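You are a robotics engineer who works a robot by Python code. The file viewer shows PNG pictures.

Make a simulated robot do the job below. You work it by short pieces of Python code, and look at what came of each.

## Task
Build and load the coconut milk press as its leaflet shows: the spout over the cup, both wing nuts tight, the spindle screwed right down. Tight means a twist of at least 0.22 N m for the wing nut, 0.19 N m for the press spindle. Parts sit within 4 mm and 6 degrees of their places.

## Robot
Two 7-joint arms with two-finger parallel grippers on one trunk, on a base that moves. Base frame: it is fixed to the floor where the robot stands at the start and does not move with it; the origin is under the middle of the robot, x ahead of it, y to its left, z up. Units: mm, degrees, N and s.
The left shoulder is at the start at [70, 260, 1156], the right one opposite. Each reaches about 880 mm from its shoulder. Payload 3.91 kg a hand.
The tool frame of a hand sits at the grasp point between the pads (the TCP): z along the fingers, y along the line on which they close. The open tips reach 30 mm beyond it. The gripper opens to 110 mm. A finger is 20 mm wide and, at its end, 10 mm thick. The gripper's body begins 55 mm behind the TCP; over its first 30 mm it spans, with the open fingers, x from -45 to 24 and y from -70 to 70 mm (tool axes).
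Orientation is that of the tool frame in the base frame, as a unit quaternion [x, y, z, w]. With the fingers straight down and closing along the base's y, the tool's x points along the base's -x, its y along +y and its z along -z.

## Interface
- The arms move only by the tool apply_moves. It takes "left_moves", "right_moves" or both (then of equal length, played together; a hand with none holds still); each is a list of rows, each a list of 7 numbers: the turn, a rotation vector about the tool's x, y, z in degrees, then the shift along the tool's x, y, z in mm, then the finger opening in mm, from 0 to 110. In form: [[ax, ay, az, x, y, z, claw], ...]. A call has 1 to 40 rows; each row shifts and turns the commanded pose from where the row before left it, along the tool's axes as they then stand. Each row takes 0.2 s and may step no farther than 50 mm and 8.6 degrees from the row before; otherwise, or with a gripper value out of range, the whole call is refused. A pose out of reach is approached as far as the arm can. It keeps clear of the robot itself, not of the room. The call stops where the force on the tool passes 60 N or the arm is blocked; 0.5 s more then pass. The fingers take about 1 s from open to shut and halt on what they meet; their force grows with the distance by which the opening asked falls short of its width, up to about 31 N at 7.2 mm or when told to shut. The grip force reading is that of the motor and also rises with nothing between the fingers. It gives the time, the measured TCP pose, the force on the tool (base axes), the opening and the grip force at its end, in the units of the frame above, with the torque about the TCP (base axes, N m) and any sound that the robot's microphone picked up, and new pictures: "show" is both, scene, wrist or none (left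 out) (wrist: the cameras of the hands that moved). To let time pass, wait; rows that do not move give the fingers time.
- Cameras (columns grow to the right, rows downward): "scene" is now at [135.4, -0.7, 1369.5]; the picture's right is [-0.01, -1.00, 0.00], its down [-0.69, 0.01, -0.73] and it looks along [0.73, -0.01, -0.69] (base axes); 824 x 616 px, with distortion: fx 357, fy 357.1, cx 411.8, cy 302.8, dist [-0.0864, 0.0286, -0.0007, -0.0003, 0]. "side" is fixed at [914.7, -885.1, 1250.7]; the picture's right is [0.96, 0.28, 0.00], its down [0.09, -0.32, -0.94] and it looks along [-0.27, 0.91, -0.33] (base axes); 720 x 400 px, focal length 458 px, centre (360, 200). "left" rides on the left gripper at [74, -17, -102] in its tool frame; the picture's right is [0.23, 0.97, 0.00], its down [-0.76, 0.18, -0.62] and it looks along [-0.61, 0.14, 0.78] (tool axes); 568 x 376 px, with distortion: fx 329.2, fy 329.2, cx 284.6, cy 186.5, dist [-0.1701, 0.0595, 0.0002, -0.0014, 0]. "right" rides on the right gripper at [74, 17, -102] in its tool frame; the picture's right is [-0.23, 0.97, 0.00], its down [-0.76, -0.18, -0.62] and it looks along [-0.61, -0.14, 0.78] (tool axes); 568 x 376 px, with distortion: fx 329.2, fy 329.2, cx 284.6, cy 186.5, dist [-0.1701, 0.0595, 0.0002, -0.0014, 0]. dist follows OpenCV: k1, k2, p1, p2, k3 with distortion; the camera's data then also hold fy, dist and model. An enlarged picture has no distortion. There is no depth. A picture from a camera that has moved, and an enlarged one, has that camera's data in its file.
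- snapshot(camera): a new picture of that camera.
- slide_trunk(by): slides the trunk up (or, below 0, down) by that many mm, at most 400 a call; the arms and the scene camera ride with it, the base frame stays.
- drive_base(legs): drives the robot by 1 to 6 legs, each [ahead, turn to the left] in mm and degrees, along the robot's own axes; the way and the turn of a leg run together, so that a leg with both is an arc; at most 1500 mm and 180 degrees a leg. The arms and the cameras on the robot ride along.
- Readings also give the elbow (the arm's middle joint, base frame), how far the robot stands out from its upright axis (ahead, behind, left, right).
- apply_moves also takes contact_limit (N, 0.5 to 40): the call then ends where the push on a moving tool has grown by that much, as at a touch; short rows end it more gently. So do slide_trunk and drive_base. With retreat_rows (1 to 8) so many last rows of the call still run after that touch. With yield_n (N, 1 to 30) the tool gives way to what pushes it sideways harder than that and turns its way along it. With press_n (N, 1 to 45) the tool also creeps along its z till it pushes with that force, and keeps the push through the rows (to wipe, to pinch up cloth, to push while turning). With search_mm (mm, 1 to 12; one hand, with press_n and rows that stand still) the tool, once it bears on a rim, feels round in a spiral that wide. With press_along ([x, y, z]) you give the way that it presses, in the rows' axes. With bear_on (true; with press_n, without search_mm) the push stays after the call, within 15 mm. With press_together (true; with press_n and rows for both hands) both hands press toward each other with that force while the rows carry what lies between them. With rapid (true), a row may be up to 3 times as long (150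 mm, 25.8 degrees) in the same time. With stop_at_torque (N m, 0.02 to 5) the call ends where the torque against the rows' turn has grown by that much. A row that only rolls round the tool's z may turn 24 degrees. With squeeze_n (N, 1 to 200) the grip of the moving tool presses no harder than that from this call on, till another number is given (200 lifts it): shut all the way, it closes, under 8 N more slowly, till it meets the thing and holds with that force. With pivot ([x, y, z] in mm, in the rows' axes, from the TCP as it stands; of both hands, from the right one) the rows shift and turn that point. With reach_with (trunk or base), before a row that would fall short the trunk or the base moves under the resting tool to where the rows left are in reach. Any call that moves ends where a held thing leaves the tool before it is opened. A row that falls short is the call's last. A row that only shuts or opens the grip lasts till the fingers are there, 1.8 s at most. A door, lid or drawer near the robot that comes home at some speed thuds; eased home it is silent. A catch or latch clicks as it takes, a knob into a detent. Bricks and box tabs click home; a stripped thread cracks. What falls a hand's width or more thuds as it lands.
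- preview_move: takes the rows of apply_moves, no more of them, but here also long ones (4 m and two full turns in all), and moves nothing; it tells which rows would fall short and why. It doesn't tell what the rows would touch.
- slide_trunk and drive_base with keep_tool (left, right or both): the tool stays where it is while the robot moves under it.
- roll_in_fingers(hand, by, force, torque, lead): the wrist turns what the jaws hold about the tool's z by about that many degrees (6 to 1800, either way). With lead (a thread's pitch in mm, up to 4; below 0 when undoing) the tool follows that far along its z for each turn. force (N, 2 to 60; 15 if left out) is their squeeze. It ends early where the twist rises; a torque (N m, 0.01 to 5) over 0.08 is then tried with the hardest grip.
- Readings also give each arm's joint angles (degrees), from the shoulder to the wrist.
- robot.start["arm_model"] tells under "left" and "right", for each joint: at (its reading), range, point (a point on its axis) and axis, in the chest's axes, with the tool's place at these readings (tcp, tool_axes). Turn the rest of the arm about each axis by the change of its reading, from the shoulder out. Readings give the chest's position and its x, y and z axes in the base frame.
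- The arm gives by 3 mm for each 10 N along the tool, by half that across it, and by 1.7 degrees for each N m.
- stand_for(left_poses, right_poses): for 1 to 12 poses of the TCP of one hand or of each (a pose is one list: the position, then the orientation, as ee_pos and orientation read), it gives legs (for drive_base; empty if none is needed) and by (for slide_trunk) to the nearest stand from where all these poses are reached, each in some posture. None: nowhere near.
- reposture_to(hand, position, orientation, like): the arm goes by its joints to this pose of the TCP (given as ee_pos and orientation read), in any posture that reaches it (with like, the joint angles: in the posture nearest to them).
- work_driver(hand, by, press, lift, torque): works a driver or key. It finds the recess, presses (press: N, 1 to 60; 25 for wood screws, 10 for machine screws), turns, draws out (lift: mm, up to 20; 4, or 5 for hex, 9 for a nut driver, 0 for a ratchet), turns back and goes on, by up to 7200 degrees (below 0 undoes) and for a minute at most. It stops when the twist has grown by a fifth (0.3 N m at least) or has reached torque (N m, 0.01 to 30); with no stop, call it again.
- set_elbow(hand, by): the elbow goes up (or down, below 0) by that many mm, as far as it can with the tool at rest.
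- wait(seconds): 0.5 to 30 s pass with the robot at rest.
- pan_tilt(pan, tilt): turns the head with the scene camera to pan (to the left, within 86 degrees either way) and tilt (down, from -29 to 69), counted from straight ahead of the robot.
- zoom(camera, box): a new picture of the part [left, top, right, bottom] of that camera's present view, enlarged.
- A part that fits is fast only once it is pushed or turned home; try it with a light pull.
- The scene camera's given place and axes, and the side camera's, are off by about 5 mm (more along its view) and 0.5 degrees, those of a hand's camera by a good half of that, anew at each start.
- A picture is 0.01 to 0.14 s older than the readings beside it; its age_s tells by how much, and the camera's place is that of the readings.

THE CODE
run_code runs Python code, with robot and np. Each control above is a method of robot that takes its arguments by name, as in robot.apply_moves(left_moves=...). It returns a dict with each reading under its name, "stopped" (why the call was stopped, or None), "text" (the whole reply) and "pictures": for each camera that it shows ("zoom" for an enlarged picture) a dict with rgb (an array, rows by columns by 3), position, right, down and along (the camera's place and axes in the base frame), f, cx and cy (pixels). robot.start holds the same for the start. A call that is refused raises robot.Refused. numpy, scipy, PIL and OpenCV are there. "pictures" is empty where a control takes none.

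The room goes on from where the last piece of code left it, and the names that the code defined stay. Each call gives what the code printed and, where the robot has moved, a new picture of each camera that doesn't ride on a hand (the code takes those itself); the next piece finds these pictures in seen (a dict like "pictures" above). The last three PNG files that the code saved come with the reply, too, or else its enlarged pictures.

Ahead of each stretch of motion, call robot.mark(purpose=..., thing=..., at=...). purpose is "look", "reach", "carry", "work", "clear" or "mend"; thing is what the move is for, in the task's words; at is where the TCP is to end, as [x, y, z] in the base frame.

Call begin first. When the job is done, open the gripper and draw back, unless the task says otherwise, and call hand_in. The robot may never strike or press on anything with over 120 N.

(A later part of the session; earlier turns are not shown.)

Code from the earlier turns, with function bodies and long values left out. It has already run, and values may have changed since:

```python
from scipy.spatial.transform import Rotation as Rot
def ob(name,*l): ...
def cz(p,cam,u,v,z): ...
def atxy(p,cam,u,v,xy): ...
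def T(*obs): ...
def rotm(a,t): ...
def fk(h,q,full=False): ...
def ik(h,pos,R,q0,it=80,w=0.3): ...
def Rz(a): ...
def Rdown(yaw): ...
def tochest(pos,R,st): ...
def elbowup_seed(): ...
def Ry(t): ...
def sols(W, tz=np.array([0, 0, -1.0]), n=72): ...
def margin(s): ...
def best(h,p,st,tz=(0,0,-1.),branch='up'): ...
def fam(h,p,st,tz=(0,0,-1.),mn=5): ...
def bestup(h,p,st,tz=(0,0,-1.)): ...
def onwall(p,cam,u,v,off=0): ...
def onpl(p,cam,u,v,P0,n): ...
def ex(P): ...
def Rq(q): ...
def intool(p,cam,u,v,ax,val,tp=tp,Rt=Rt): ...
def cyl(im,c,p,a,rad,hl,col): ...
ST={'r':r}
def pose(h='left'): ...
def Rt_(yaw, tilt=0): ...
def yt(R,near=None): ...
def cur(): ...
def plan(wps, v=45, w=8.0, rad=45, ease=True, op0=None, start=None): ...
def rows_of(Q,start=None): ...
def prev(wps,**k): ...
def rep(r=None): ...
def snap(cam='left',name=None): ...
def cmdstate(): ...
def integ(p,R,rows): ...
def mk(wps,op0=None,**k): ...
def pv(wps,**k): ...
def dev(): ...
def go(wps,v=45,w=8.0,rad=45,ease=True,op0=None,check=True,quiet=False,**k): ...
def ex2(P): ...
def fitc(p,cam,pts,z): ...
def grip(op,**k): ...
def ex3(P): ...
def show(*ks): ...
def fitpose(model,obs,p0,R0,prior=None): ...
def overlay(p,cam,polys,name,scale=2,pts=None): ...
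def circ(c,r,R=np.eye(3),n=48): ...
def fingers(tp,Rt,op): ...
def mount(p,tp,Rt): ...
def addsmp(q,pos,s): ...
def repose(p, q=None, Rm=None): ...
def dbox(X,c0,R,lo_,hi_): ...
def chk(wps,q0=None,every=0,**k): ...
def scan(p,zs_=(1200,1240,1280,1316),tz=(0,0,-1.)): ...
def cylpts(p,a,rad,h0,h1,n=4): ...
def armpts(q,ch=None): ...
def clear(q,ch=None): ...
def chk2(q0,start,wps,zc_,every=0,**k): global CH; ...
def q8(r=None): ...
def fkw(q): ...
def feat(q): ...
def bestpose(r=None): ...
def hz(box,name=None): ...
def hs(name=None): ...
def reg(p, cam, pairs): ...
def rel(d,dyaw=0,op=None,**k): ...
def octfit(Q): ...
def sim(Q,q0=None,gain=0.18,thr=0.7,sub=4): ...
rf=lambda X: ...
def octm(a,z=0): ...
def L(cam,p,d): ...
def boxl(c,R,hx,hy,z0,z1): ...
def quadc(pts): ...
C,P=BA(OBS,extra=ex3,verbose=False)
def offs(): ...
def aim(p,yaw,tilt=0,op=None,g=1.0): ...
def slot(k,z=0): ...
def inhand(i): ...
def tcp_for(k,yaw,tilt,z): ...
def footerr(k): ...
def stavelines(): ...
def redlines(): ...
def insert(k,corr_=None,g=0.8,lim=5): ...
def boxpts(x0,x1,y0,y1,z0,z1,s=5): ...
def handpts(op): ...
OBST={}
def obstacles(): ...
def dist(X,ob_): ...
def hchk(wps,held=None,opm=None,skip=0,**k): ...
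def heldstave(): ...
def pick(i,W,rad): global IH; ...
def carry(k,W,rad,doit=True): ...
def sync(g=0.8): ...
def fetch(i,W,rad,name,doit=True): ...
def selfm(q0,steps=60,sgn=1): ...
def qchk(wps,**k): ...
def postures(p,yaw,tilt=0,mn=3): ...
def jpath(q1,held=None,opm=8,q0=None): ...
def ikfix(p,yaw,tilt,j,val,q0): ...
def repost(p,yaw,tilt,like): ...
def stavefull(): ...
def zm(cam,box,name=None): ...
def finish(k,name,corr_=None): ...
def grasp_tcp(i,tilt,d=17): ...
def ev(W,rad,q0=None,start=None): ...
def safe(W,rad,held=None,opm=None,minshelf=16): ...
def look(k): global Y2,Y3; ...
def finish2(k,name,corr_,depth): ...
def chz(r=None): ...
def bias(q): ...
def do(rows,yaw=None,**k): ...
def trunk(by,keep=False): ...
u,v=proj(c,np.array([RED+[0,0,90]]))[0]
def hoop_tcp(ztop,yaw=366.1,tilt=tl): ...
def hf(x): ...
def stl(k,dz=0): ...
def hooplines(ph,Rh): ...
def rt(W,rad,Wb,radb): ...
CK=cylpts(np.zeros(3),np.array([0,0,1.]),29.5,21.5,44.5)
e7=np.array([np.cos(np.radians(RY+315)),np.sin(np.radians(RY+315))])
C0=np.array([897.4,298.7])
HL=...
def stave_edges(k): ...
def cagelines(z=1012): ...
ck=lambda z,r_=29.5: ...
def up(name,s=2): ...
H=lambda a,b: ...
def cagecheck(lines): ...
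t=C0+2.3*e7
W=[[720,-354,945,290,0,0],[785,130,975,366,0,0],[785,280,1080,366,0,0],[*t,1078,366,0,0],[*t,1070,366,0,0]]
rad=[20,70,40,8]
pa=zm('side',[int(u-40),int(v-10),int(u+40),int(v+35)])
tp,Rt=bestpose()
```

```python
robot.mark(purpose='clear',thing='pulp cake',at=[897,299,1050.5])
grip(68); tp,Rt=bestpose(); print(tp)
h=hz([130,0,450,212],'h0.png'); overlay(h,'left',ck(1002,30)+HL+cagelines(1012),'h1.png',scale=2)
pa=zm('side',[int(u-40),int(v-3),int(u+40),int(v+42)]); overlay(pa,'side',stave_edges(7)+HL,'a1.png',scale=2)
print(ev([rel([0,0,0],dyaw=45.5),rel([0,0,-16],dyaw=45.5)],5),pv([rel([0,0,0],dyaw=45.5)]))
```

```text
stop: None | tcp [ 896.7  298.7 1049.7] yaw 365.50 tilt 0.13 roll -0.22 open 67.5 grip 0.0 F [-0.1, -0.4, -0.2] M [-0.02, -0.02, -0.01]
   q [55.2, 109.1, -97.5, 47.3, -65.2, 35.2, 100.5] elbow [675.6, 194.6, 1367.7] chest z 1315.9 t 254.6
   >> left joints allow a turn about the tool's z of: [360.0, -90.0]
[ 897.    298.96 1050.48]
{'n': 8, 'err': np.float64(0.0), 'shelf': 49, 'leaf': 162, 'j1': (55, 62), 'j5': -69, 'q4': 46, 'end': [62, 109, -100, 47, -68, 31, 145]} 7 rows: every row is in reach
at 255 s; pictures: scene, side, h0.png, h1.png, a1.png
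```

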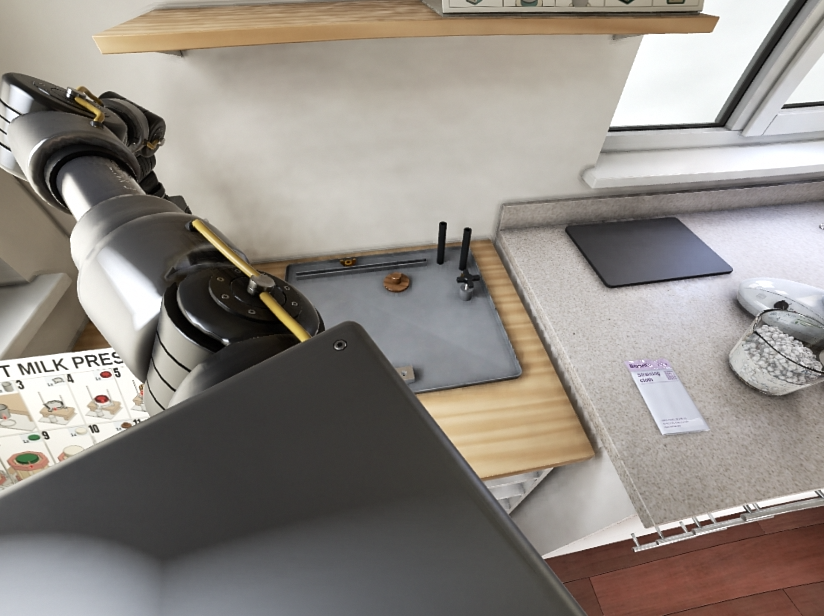

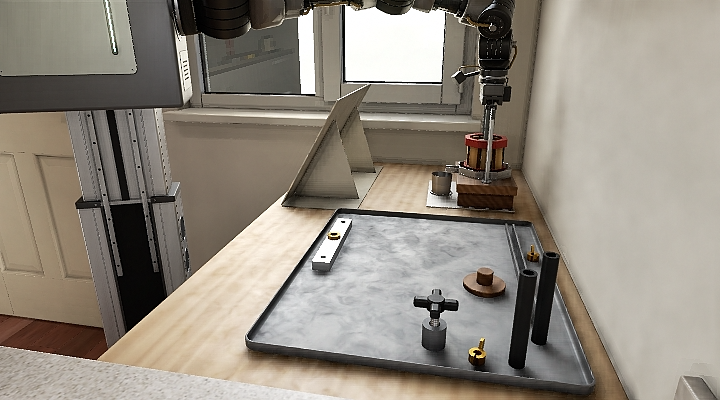

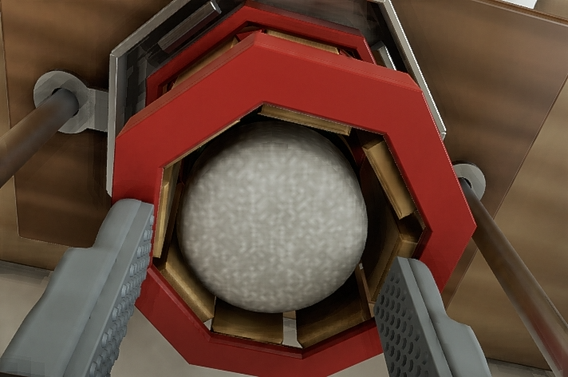

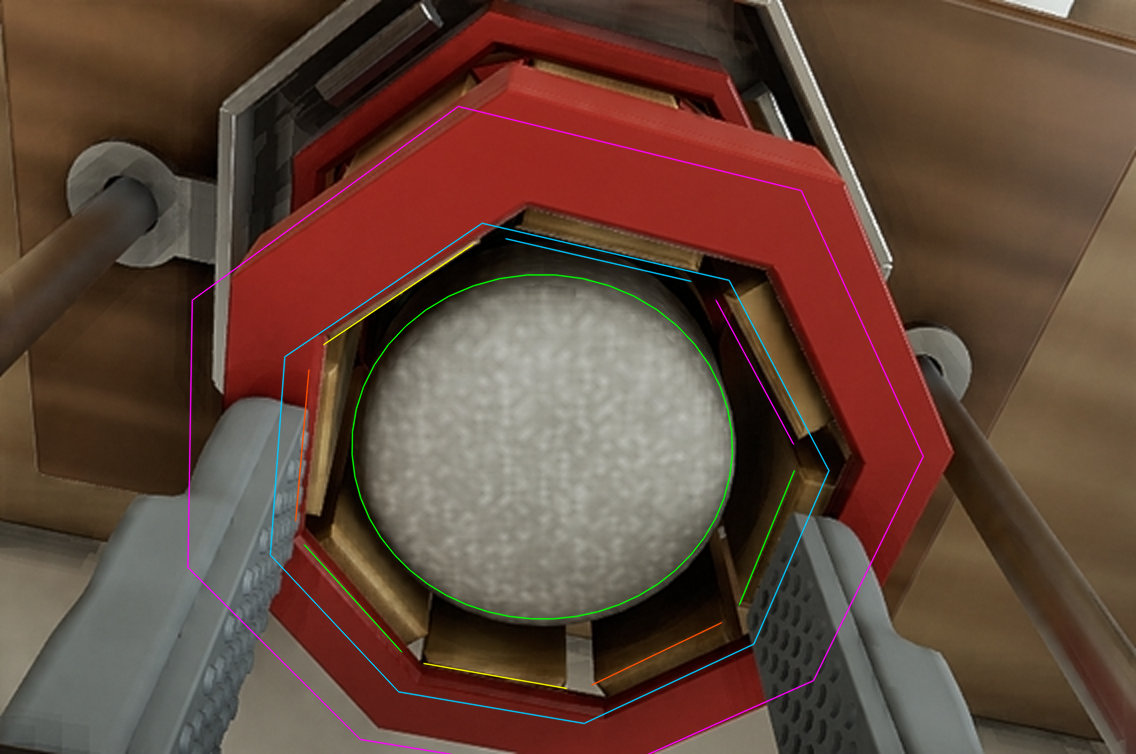

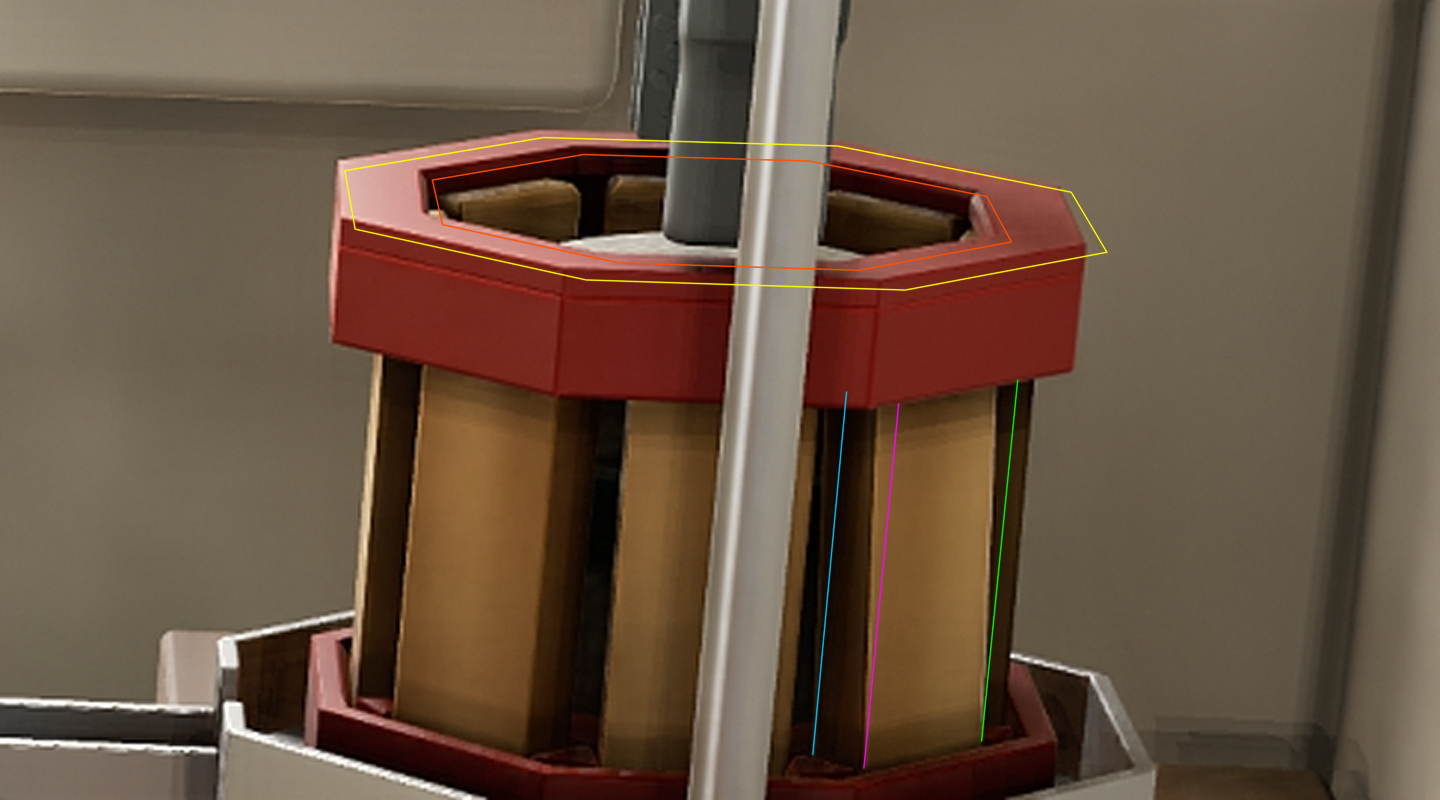

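```python
robot.mark(purpose='mend',thing='hoop and staves',at=[897,299,1036])
go([rel([0.2,0.4,1.5],dyaw=45.4,op=34)],op0=50); tp,Rt=bestpose(); print(tp)
r=go([rel([0,0,-(tp[2]-1036.5)],op=34)],v=5,ease=False,contact_limit=3); tp,Rt=bestpose(); print(tp)
h=hz([130,0,450,212],'h0.png'); overlay(h,'left',HL+cagelines(1012)+[circ(np.array([*P['rodN'][:2],929]),5),circ(np.array([*P['rodF'][:2],929]),5)],'h1.png',scale=2)
pa=zm('side',[int(u-40),int(v-10),int(u+40),int(v+35)]); overlay(pa,'side',stave_edges(7)+HL+fingers(tp,Rt,34),'a1.png',scale=2)
```

```text
stop: None | tcp [ 898.2  299.4 1052.2] yaw 411.44 tilt 0.20 roll -0.16 open 33.5 grip 0.0 F [-0.4, -0.9, 0.2] M [-0.01, -0.03, 0.0]
   q [63.1, 107.4, -97.6, 41.4, -72.6, 30.2, 139.1] elbow [680.4, 191.6, 1354.9] chest z 1321.1 t 256.5
   >> left joints allow a turn about the tool's z of: [360.0, -40.0]
   meas-cmd [ 1.61  3.64 -3.6 ] [-0.26, 0.0, 0.04] right [156.6, -519.8, 1364.8]
[ 898.1   299.07 1052.24]
stop: stopped in row 4 (left hand): the force on the tool changed by as much as was asked; the commanded pose now lies on the row's line, as far along as the tool got | tcp [ 897.5  298.7 1038.6] yaw 411.18 tilt 0.20 roll -0.16 open 33.8 grip 0.5 F [-0.2, 0.6, 1.1] M [0.05, 0.01, 0.0]
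   q [66.0, 107.0, -101.3, 41.6, -70.9, 30.1, 140.0] elbow [681.7, 191.0, 1348.3] chest z 1321.0 t 258.0
   >> left joints allow a turn about the tool's z of: [360.0, -40.0]
   >> stopped in row 4 (left hand): the force on the tool changed by as much as was asked; the commanded pose now lies on the row's line, as far along as the tool got
   meas-cmd [0.91 2.94 0.  ] [-0.26, 0.0, -0.22] right [156.7, -519.8, 1364.8]
[ 898.03  299.34 1039.87]
at 258 s; pictures: scene, side, h0.png, h1.png, a1.png
```

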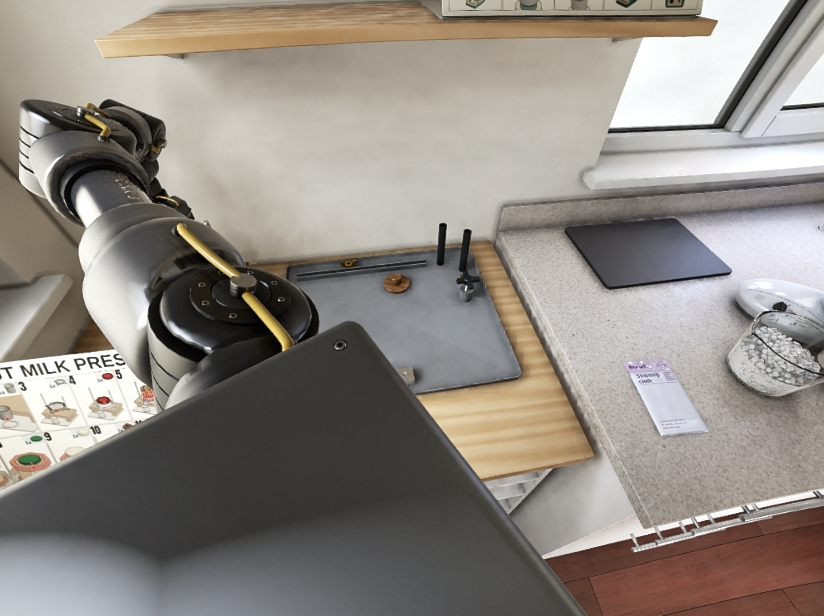

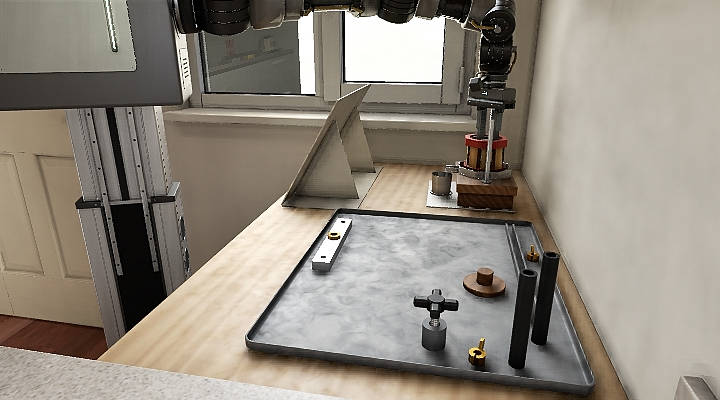

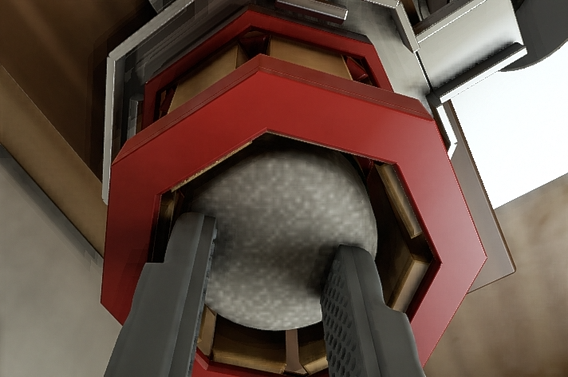

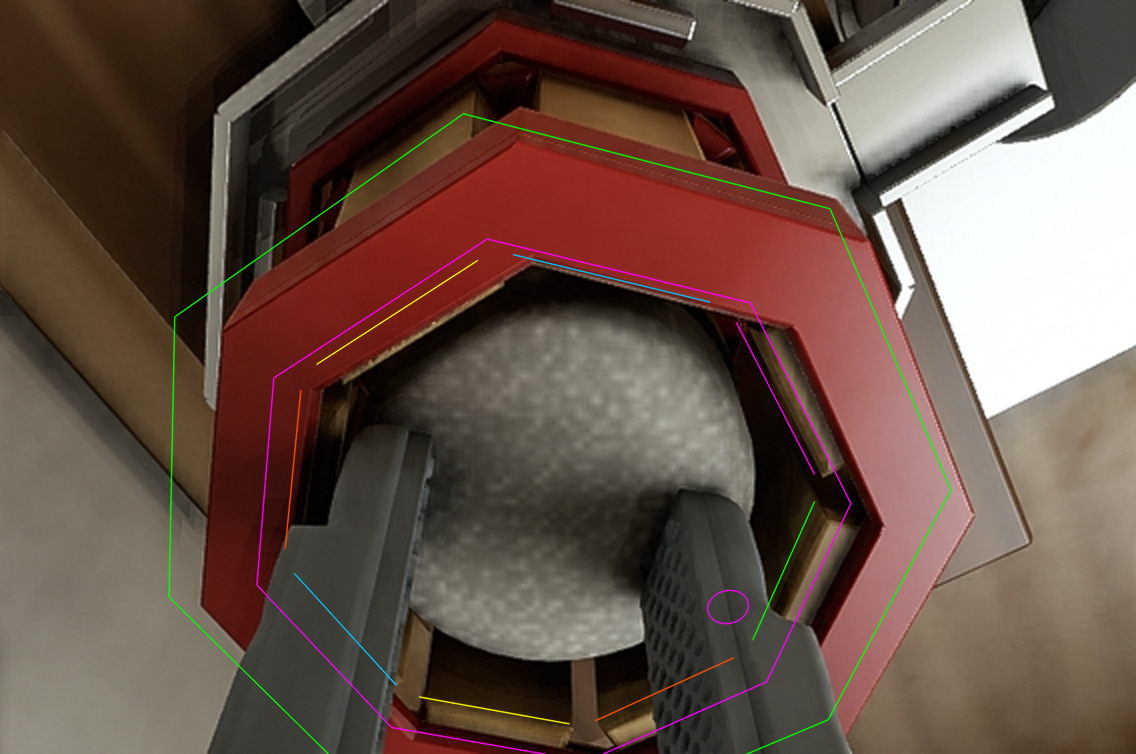

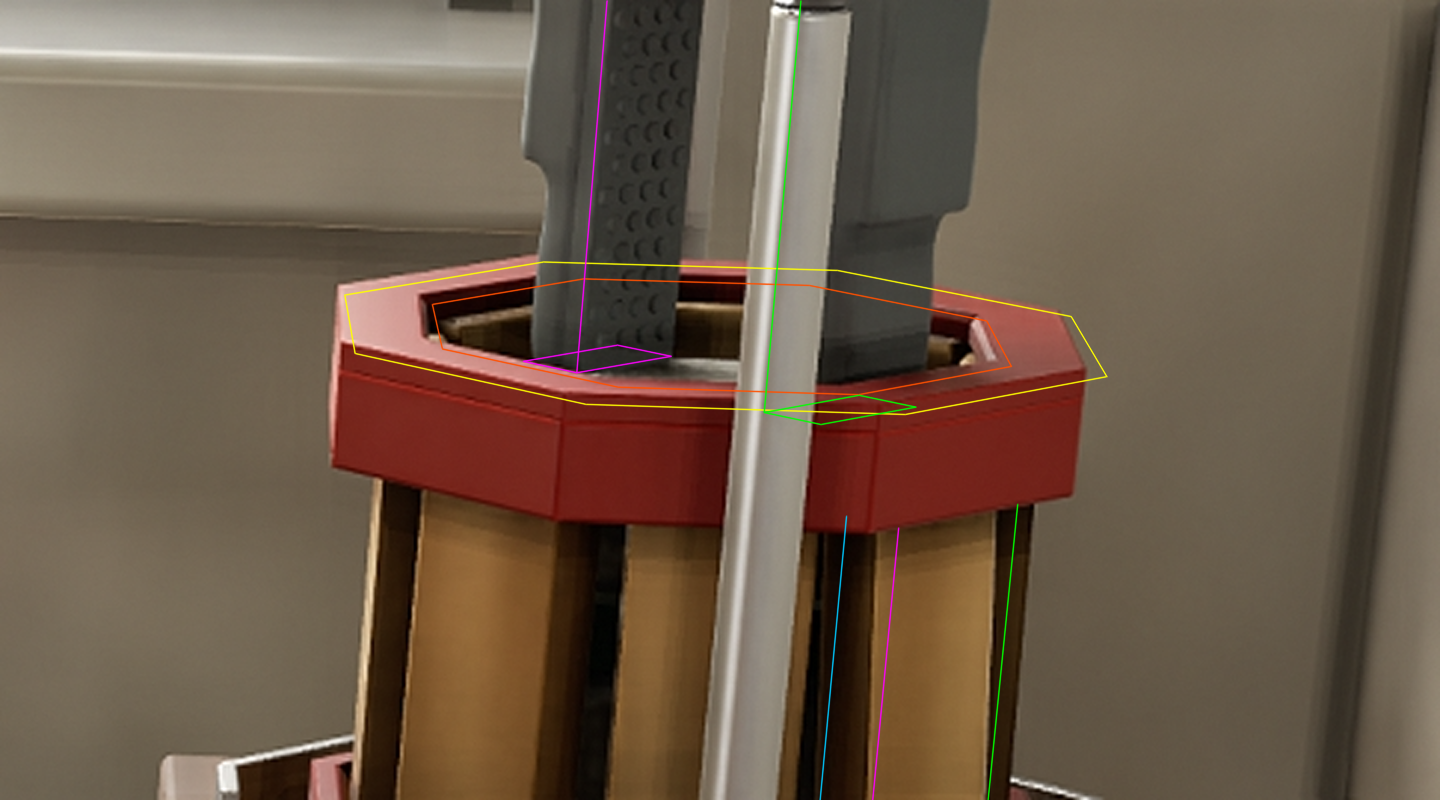

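```python
Rc=Rot.from_rotvec(np.radians([-0.25,0.03,-0.28])).as_matrix()@ST['cmd'][1]
ST['cmd']=(bestpose()[0].copy()-[0,0,0.5],Rc); print(cmdstate())
s=cmdstate()
go([[s[0]-1.1,s[1]+0.9,s[2]+0.9,411.1,0,38]],quiet=True)
r=do([[0,0,0,0,0,0,o] for o in (41.5,45,48.5,52)]); rep()
tp,Rt=bestpose(); print(tp,offs())
h=hz([130,0,450,212],'h0.png'); overlay(h,'left',HL+cagelines(1012),'h1.png',scale=2)
pa=zm('side',[int(u-40),int(v-3),int(u+40),int(v+42)]); overlay(pa,'side',stave_edges(7)+stave_edges(5)+HL,'a1.png',scale=2)
```

```text
[ 898.05  299.37 1039.41  411.12    0.21   34.  ]
stop: None | tcp [ 896.3  301.4 1040.7] yaw 411.18 tilt 0.20 roll -0.16 open 52.5 grip 0.0 F [0.7, -0.7, -0.3] M [-0.01, -0.02, 0.0]
   q [65.9, 107.1, -101.4, 41.7, -71.0, 30.2, 139.8] elbow [679.8, 192.3, 1347.1] chest z 1321.1 t 259.9
   >> left joints allow a turn about the tool's z of: [360.0, -40.0]
[ 896.46  300.3  1040.03] [-0.49  0.03 -0.28]
at 260 s; pictures: scene, side, h0.png, h1.png, a1.png
```

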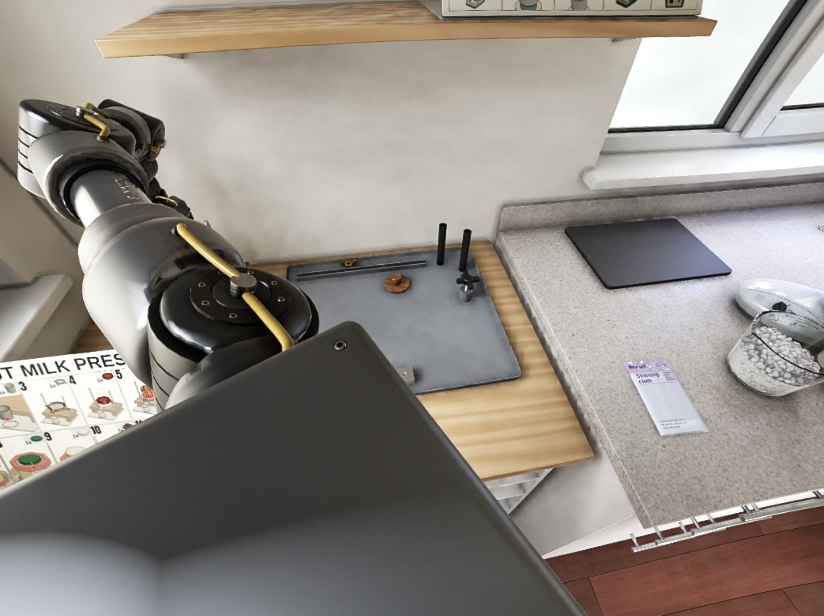

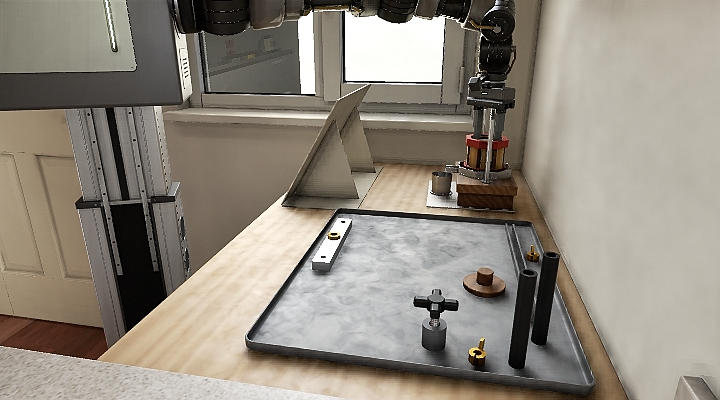

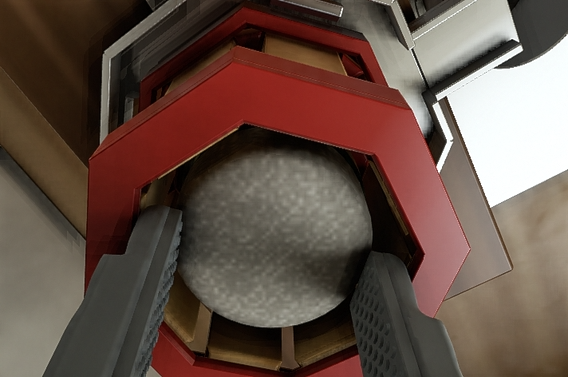

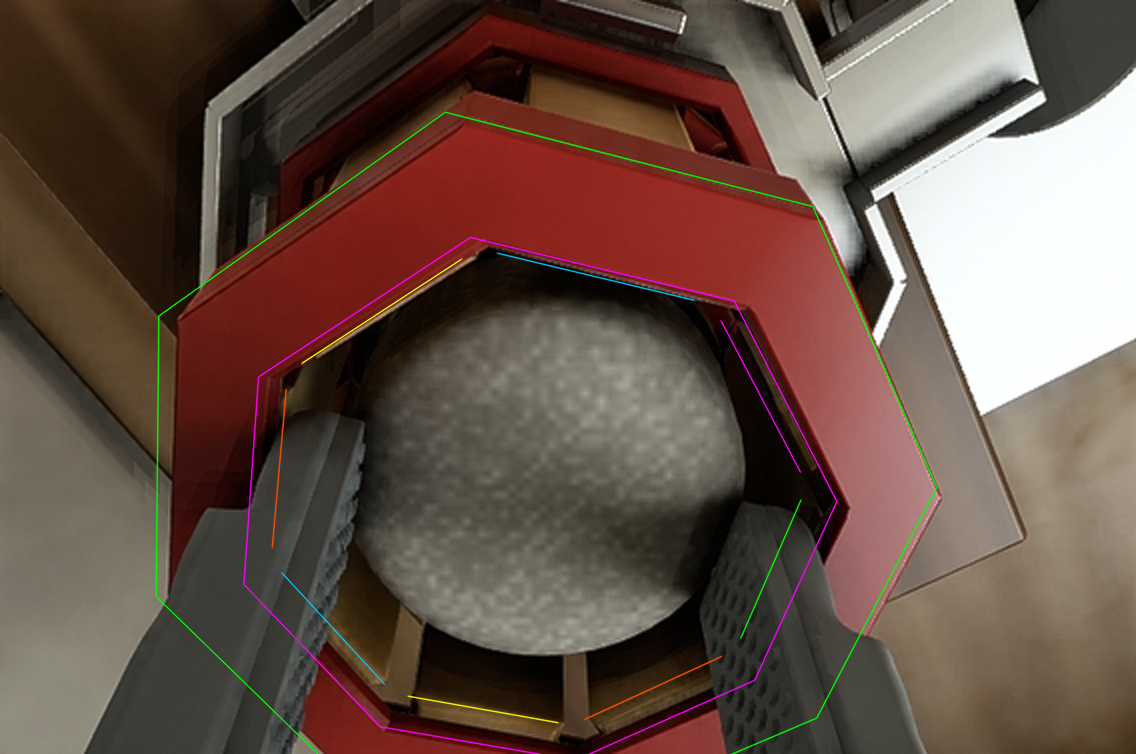

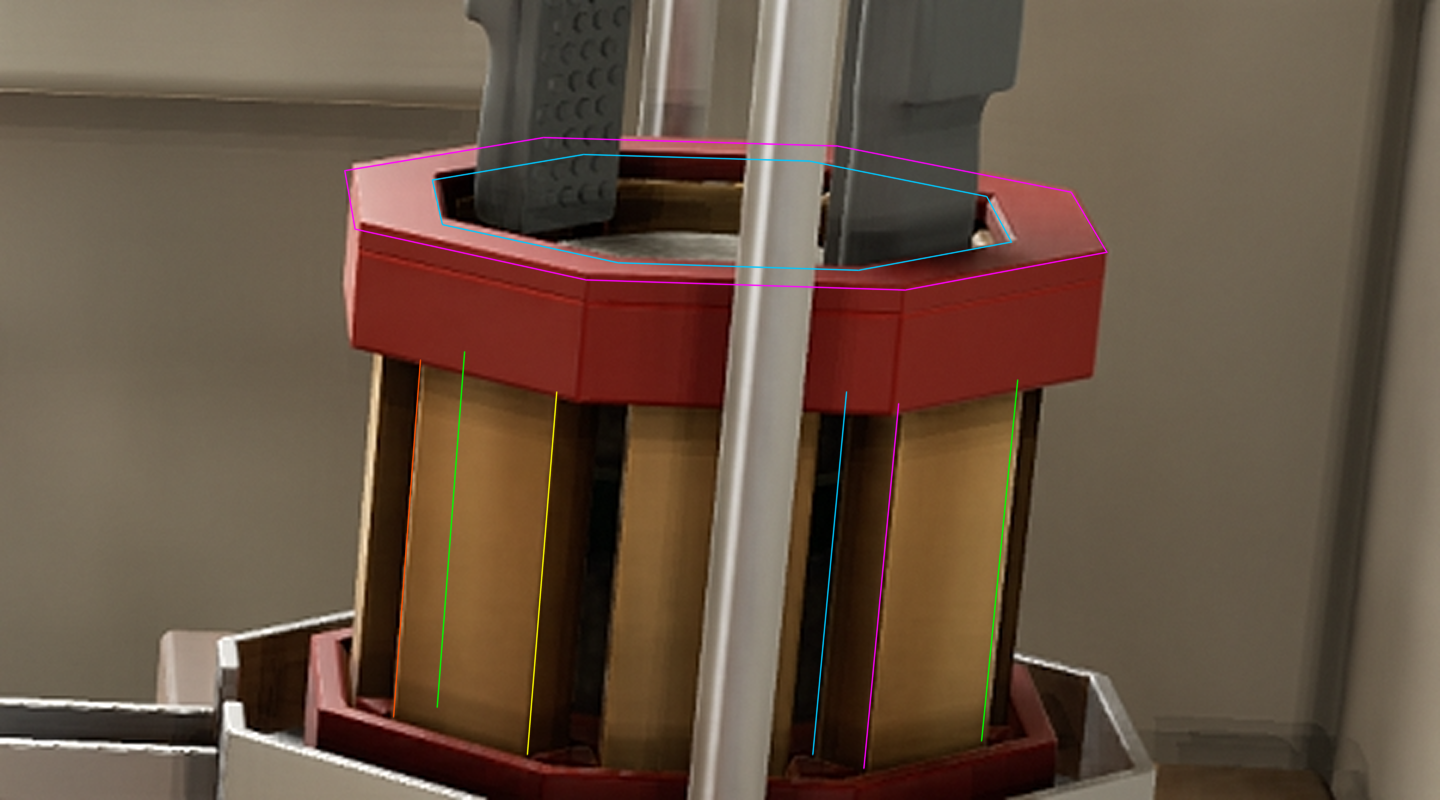

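```python
robot.mark(purpose='clear',thing='hoop and staves',at=[896,300,1066])
grip(42)
go([rel([0,0,26])],v=20); tp,Rt=bestpose(); print(tp,offs())
h=hz([130,0,450,212],'h0.png'); overlay(h,'left',ck(1006,30)+HL+cagelines(1012),'h1.png',scale=2)
FO=[921.2,-187.2]; del OBST['fol'],OBST['knob']
W=[[785,275,1064,385,0,42],[780,125,965,366,0,42],[900,-170,950,345,0,42],[*FO,932,345,0,42],[*FO,909,345,0,42]]
rad=[40,70,25,10]
print(safe(W,rad))
q=sim(plan(W,rad=rad,start=cmdstate()))[-1]
print('  back',ev([[915,-182,945,345,0,0],[785,130,975,366,0,0],[785,280,1076,366,0,0],[897,299,1070,366,0,0]],[20,70,40],q0=q,start=W[-1]))
```

```text
stop: None | tcp [ 896.1  301.  1040.4] yaw 411.18 tilt 0.26 roll -0.00 open 42.6 grip 0.0 F [0.6, 0.5, -0.2] M [-0.01, 0.01, 0.0]
   q [66.0, 107.2, -101.4, 41.8, -71.0, 30.1, 139.9] elbow [679.8, 192.3, 1347.1] chest z 1321.1 t 260.8
   >> left joints allow a turn about the tool's z of: [360.0, -40.0]
stop: None | tcp [ 897.9  299.4 1067.1] yaw 411.18 tilt 0.26 roll -0.00 open 42.6 grip 0.1 F [-1.1, -0.4, 0.1] M [0.01, 0.0, -0.05]
   q [56.4, 108.5, -93.8, 43.1, -71.6, 33.1, 140.5] elbow [679.6, 190.2, 1366.0] chest z 1317.4 t 261.7
   >> left joints allow a turn about the tool's z of: [360.0, -40.0]
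   meas-cmd [ 0.95 -0.87  0.79] [-0.2, 0.16, 0.08] right [156.7, -519.8, 1365.0]
[ 897.58  300.22 1066.51] [ 0.62 -0.05  0.2 ]
{'n': 17, 'err': np.float64(0.2), 'shelf': 58, 'leaf': 149, 'j1': (60, 75), 'j5': -72, 'q4': 54, 'end': [73, 68, -97, 66, -67, 3, 133]} 17 rows: every row is in reach
   hand: {'hoop': 17.6, 'st0': 24.2, 'st2': 23.9, 'st3': 22.5, 'st4': 22.5, 'st5': 21.9, 'st6': 23.2, 'st7': 24.0}
True
  back {'n': 16, 'err': np.float64(0.2), 'shelf': 37, 'leaf': 148, 'j1': (47, 77), 'j5': -70, 'q4': 51, 'end': [47, 111, -94, 52, -61, 38, 106]}
at 262 s; pictures: scene, side, h0.png, h1.png
```

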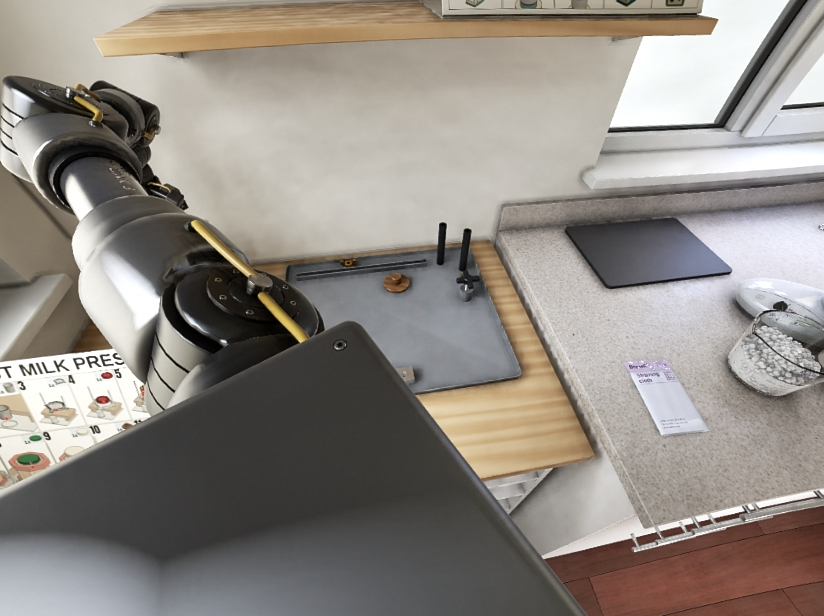

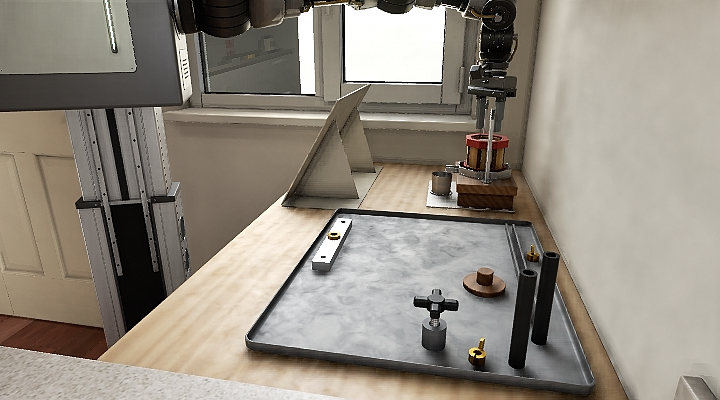

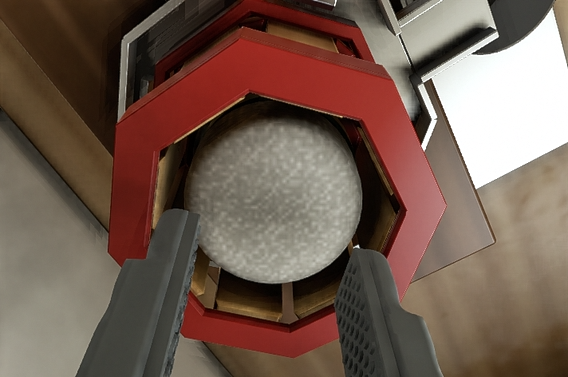

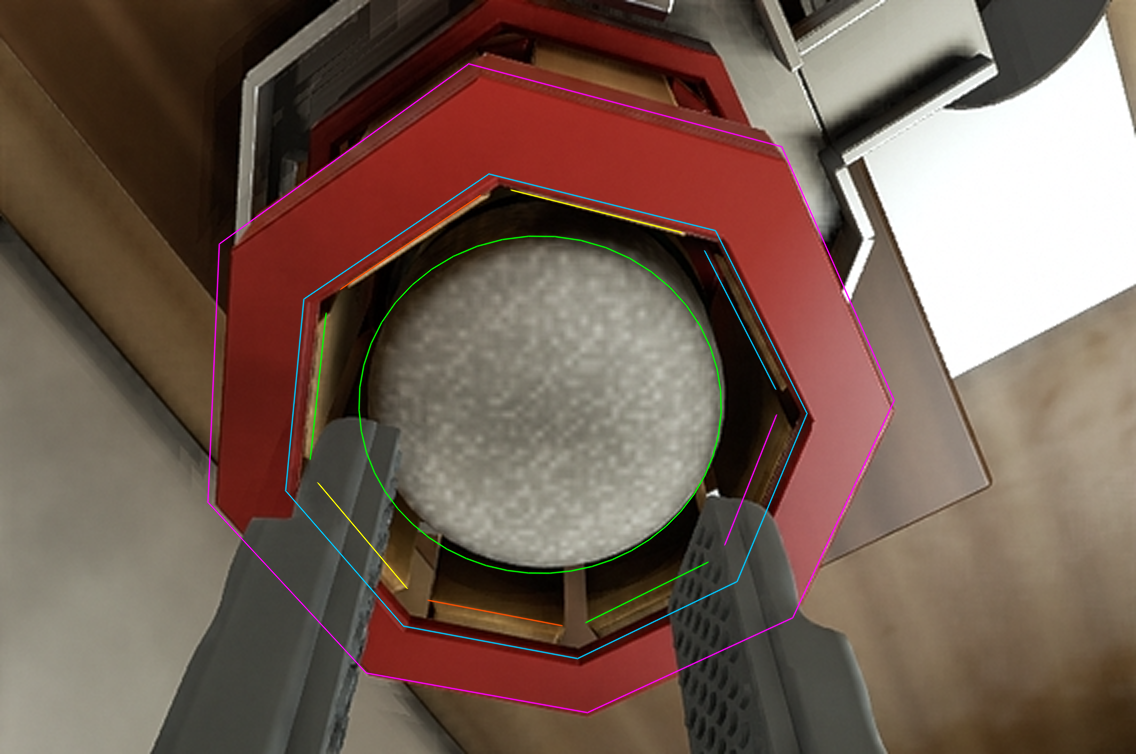

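```python
robot.mark(purpose='reach',thing='follower',at=[*FO,906])
if safe(W,rad):
    go(W,rad=rad); tp,Rt=bestpose(); print(offs(),tp,{k:int(x) for k,x in clear(ST['r']['left_joint angles']).items()})
    fl=[circ(np.array([*FO,893]),12),circ(np.array([*FO,871.5]),33.3),circ(np.array([*FO,863]),33.3)]
    h=hz([140,20,440,220]); overlay(h,'left',fl,'h1.png',scale=2)
    pS=zm('side',[440,245,530,305]); overlay(pS,'side',fingers(tp,Rt,42)+fl,'a1.png',scale=2)
```

```text
{'n': 17, 'err': np.float64(0.2), 'shelf': 58, 'leaf': 149, 'j1': (60, 75), 'j5': -72, 'q4': 54, 'end': [73, 68, -97, 66, -67, 3, 133]} 17 rows: every row is in reach
   hand: {'hoop': 17.6, 'st0': 24.2, 'st2': 23.9, 'st3': 22.5, 'st4': 22.5, 'st5': 21.9, 'st6': 23.2, 'st7': 24.0}
stop: None | tcp [ 921.1 -189.3  909.2] yaw 345.18 tilt 0.20 roll -0.26 open 42.6 grip 0.1 F [0.4, 0.0, -0.2] M [0.01, 0.04, 0.0]
   q [74.8, 67.9, -100.1, 65.5, -65.5, 4.8, 133.8] elbow [775.5, -33.2, 1272.4] chest z 1320.9 t 265.6
   >> left joints allow a turn about the tool's z of: [320.0, -40.0]
   meas-cmd [-0.1 -2.1  0.2] [-0.2, 0.26, 0.18] right [156.6, -519.3, 1365.1]
[ 0.57 -2.53  1.26] [ 921.77 -189.73  910.26] {'shelf': 89, 'bracket': 204, 'leaflet': 173, 'wall': 100}
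at 266 s; pictures: scene, side, h1.png, a1.png
```

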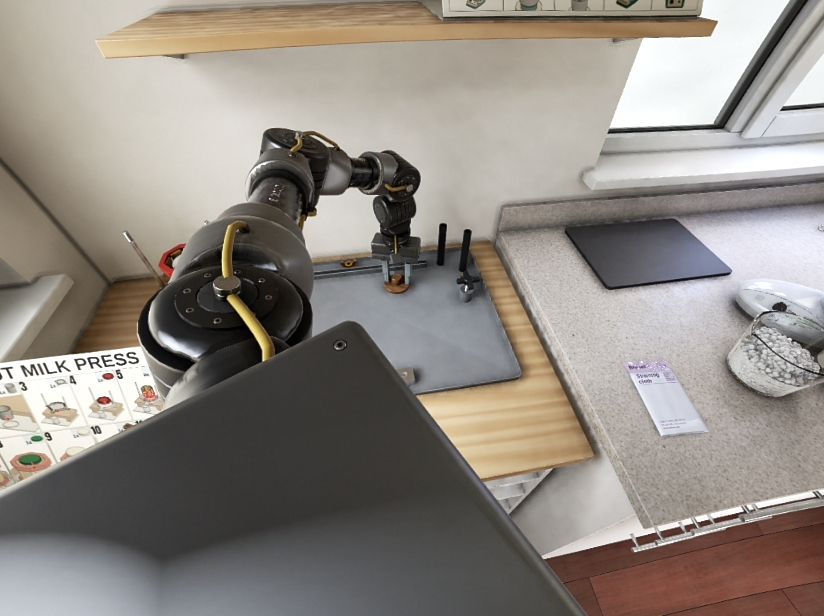

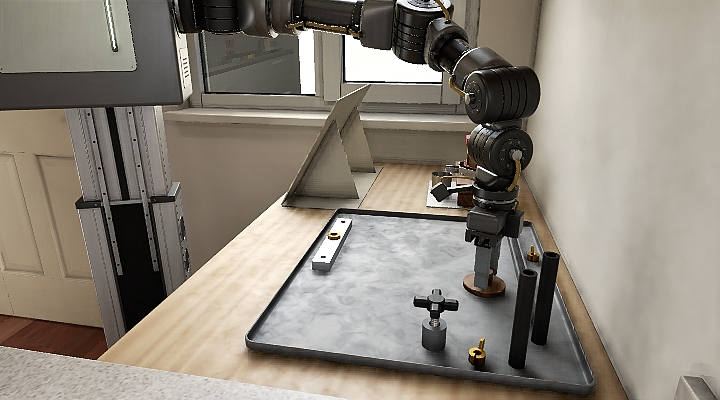

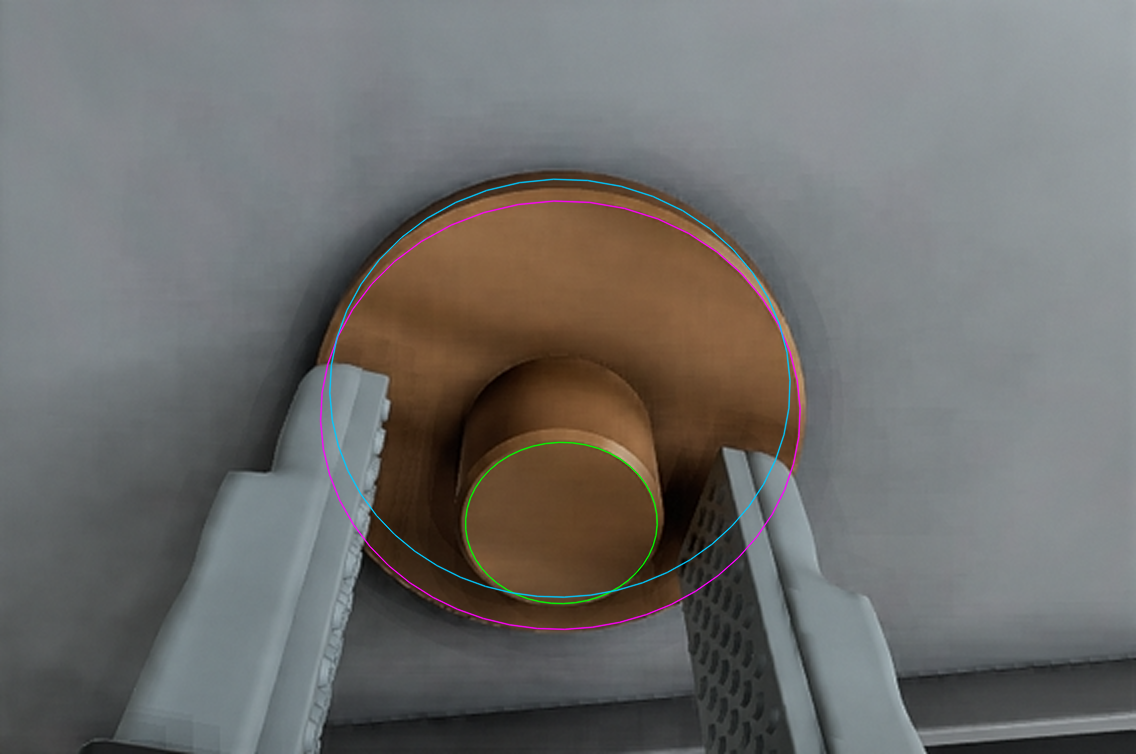

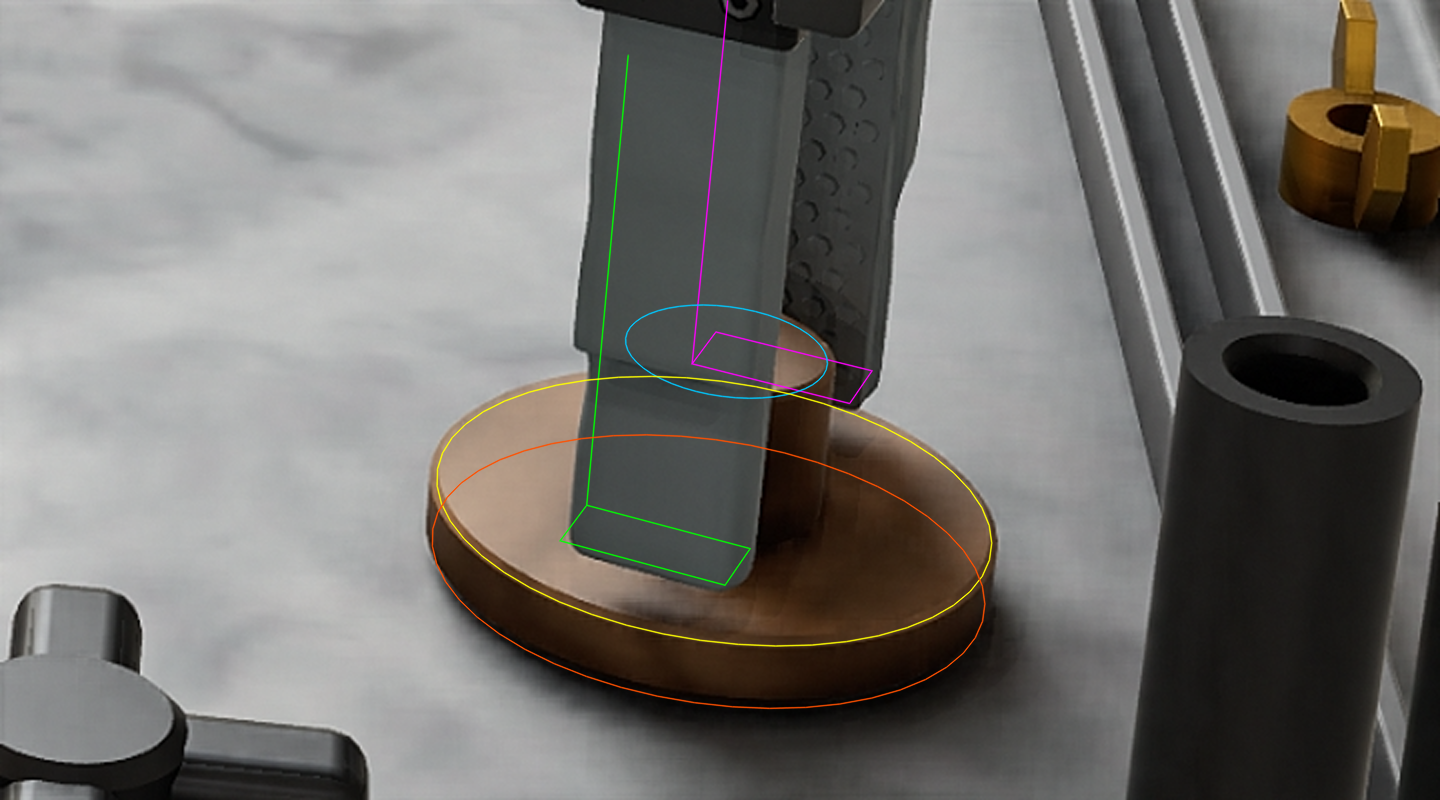

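```python
go([rel([-1.2,2.1,-4.2],op=35)],quiet=True)
grip(0,squeeze_n=200); tp,Rt=bestpose(); print(tp)
FB=tp[2]-863
def fol(tp,Rt,x=0): return [circ(tp+Rt@[x,0,FB-30],12.9),circ(tp+Rt@[x,0,FB-8.3],34),circ(tp+Rt@[x,0,FB-0.8],34)]
h=hz([140,20,440,220]); overlay(h,'left',fol(tp,Rt),'h1.png',scale=2)
pS=zm('side',[440,245,530,305]); overlay(pS,'side',fingers(tp,Rt,25)+fol(tp,Rt),'a1.png',scale=2)
```

```text
stop: None | tcp [ 920.4 -187.4  906.5] yaw 345.07 tilt 0.20 roll -0.26 open 24.4 grip 31.1 F [-0.7, 0.8, 0.4] M [0.02, 0.03, -0.03]
   q [74.1, 68.2, -99.9, 66.0, -64.9, 4.6, 134.0] elbow [773.8, -27.3, 1269.3] chest z 1320.9 t 267.3
   >> left joints allow a turn about the tool's z of: [320.0, -40.0]
[ 920.22 -187.3   906.66]
at 267 s; pictures: scene, side, h1.png, a1.png
```

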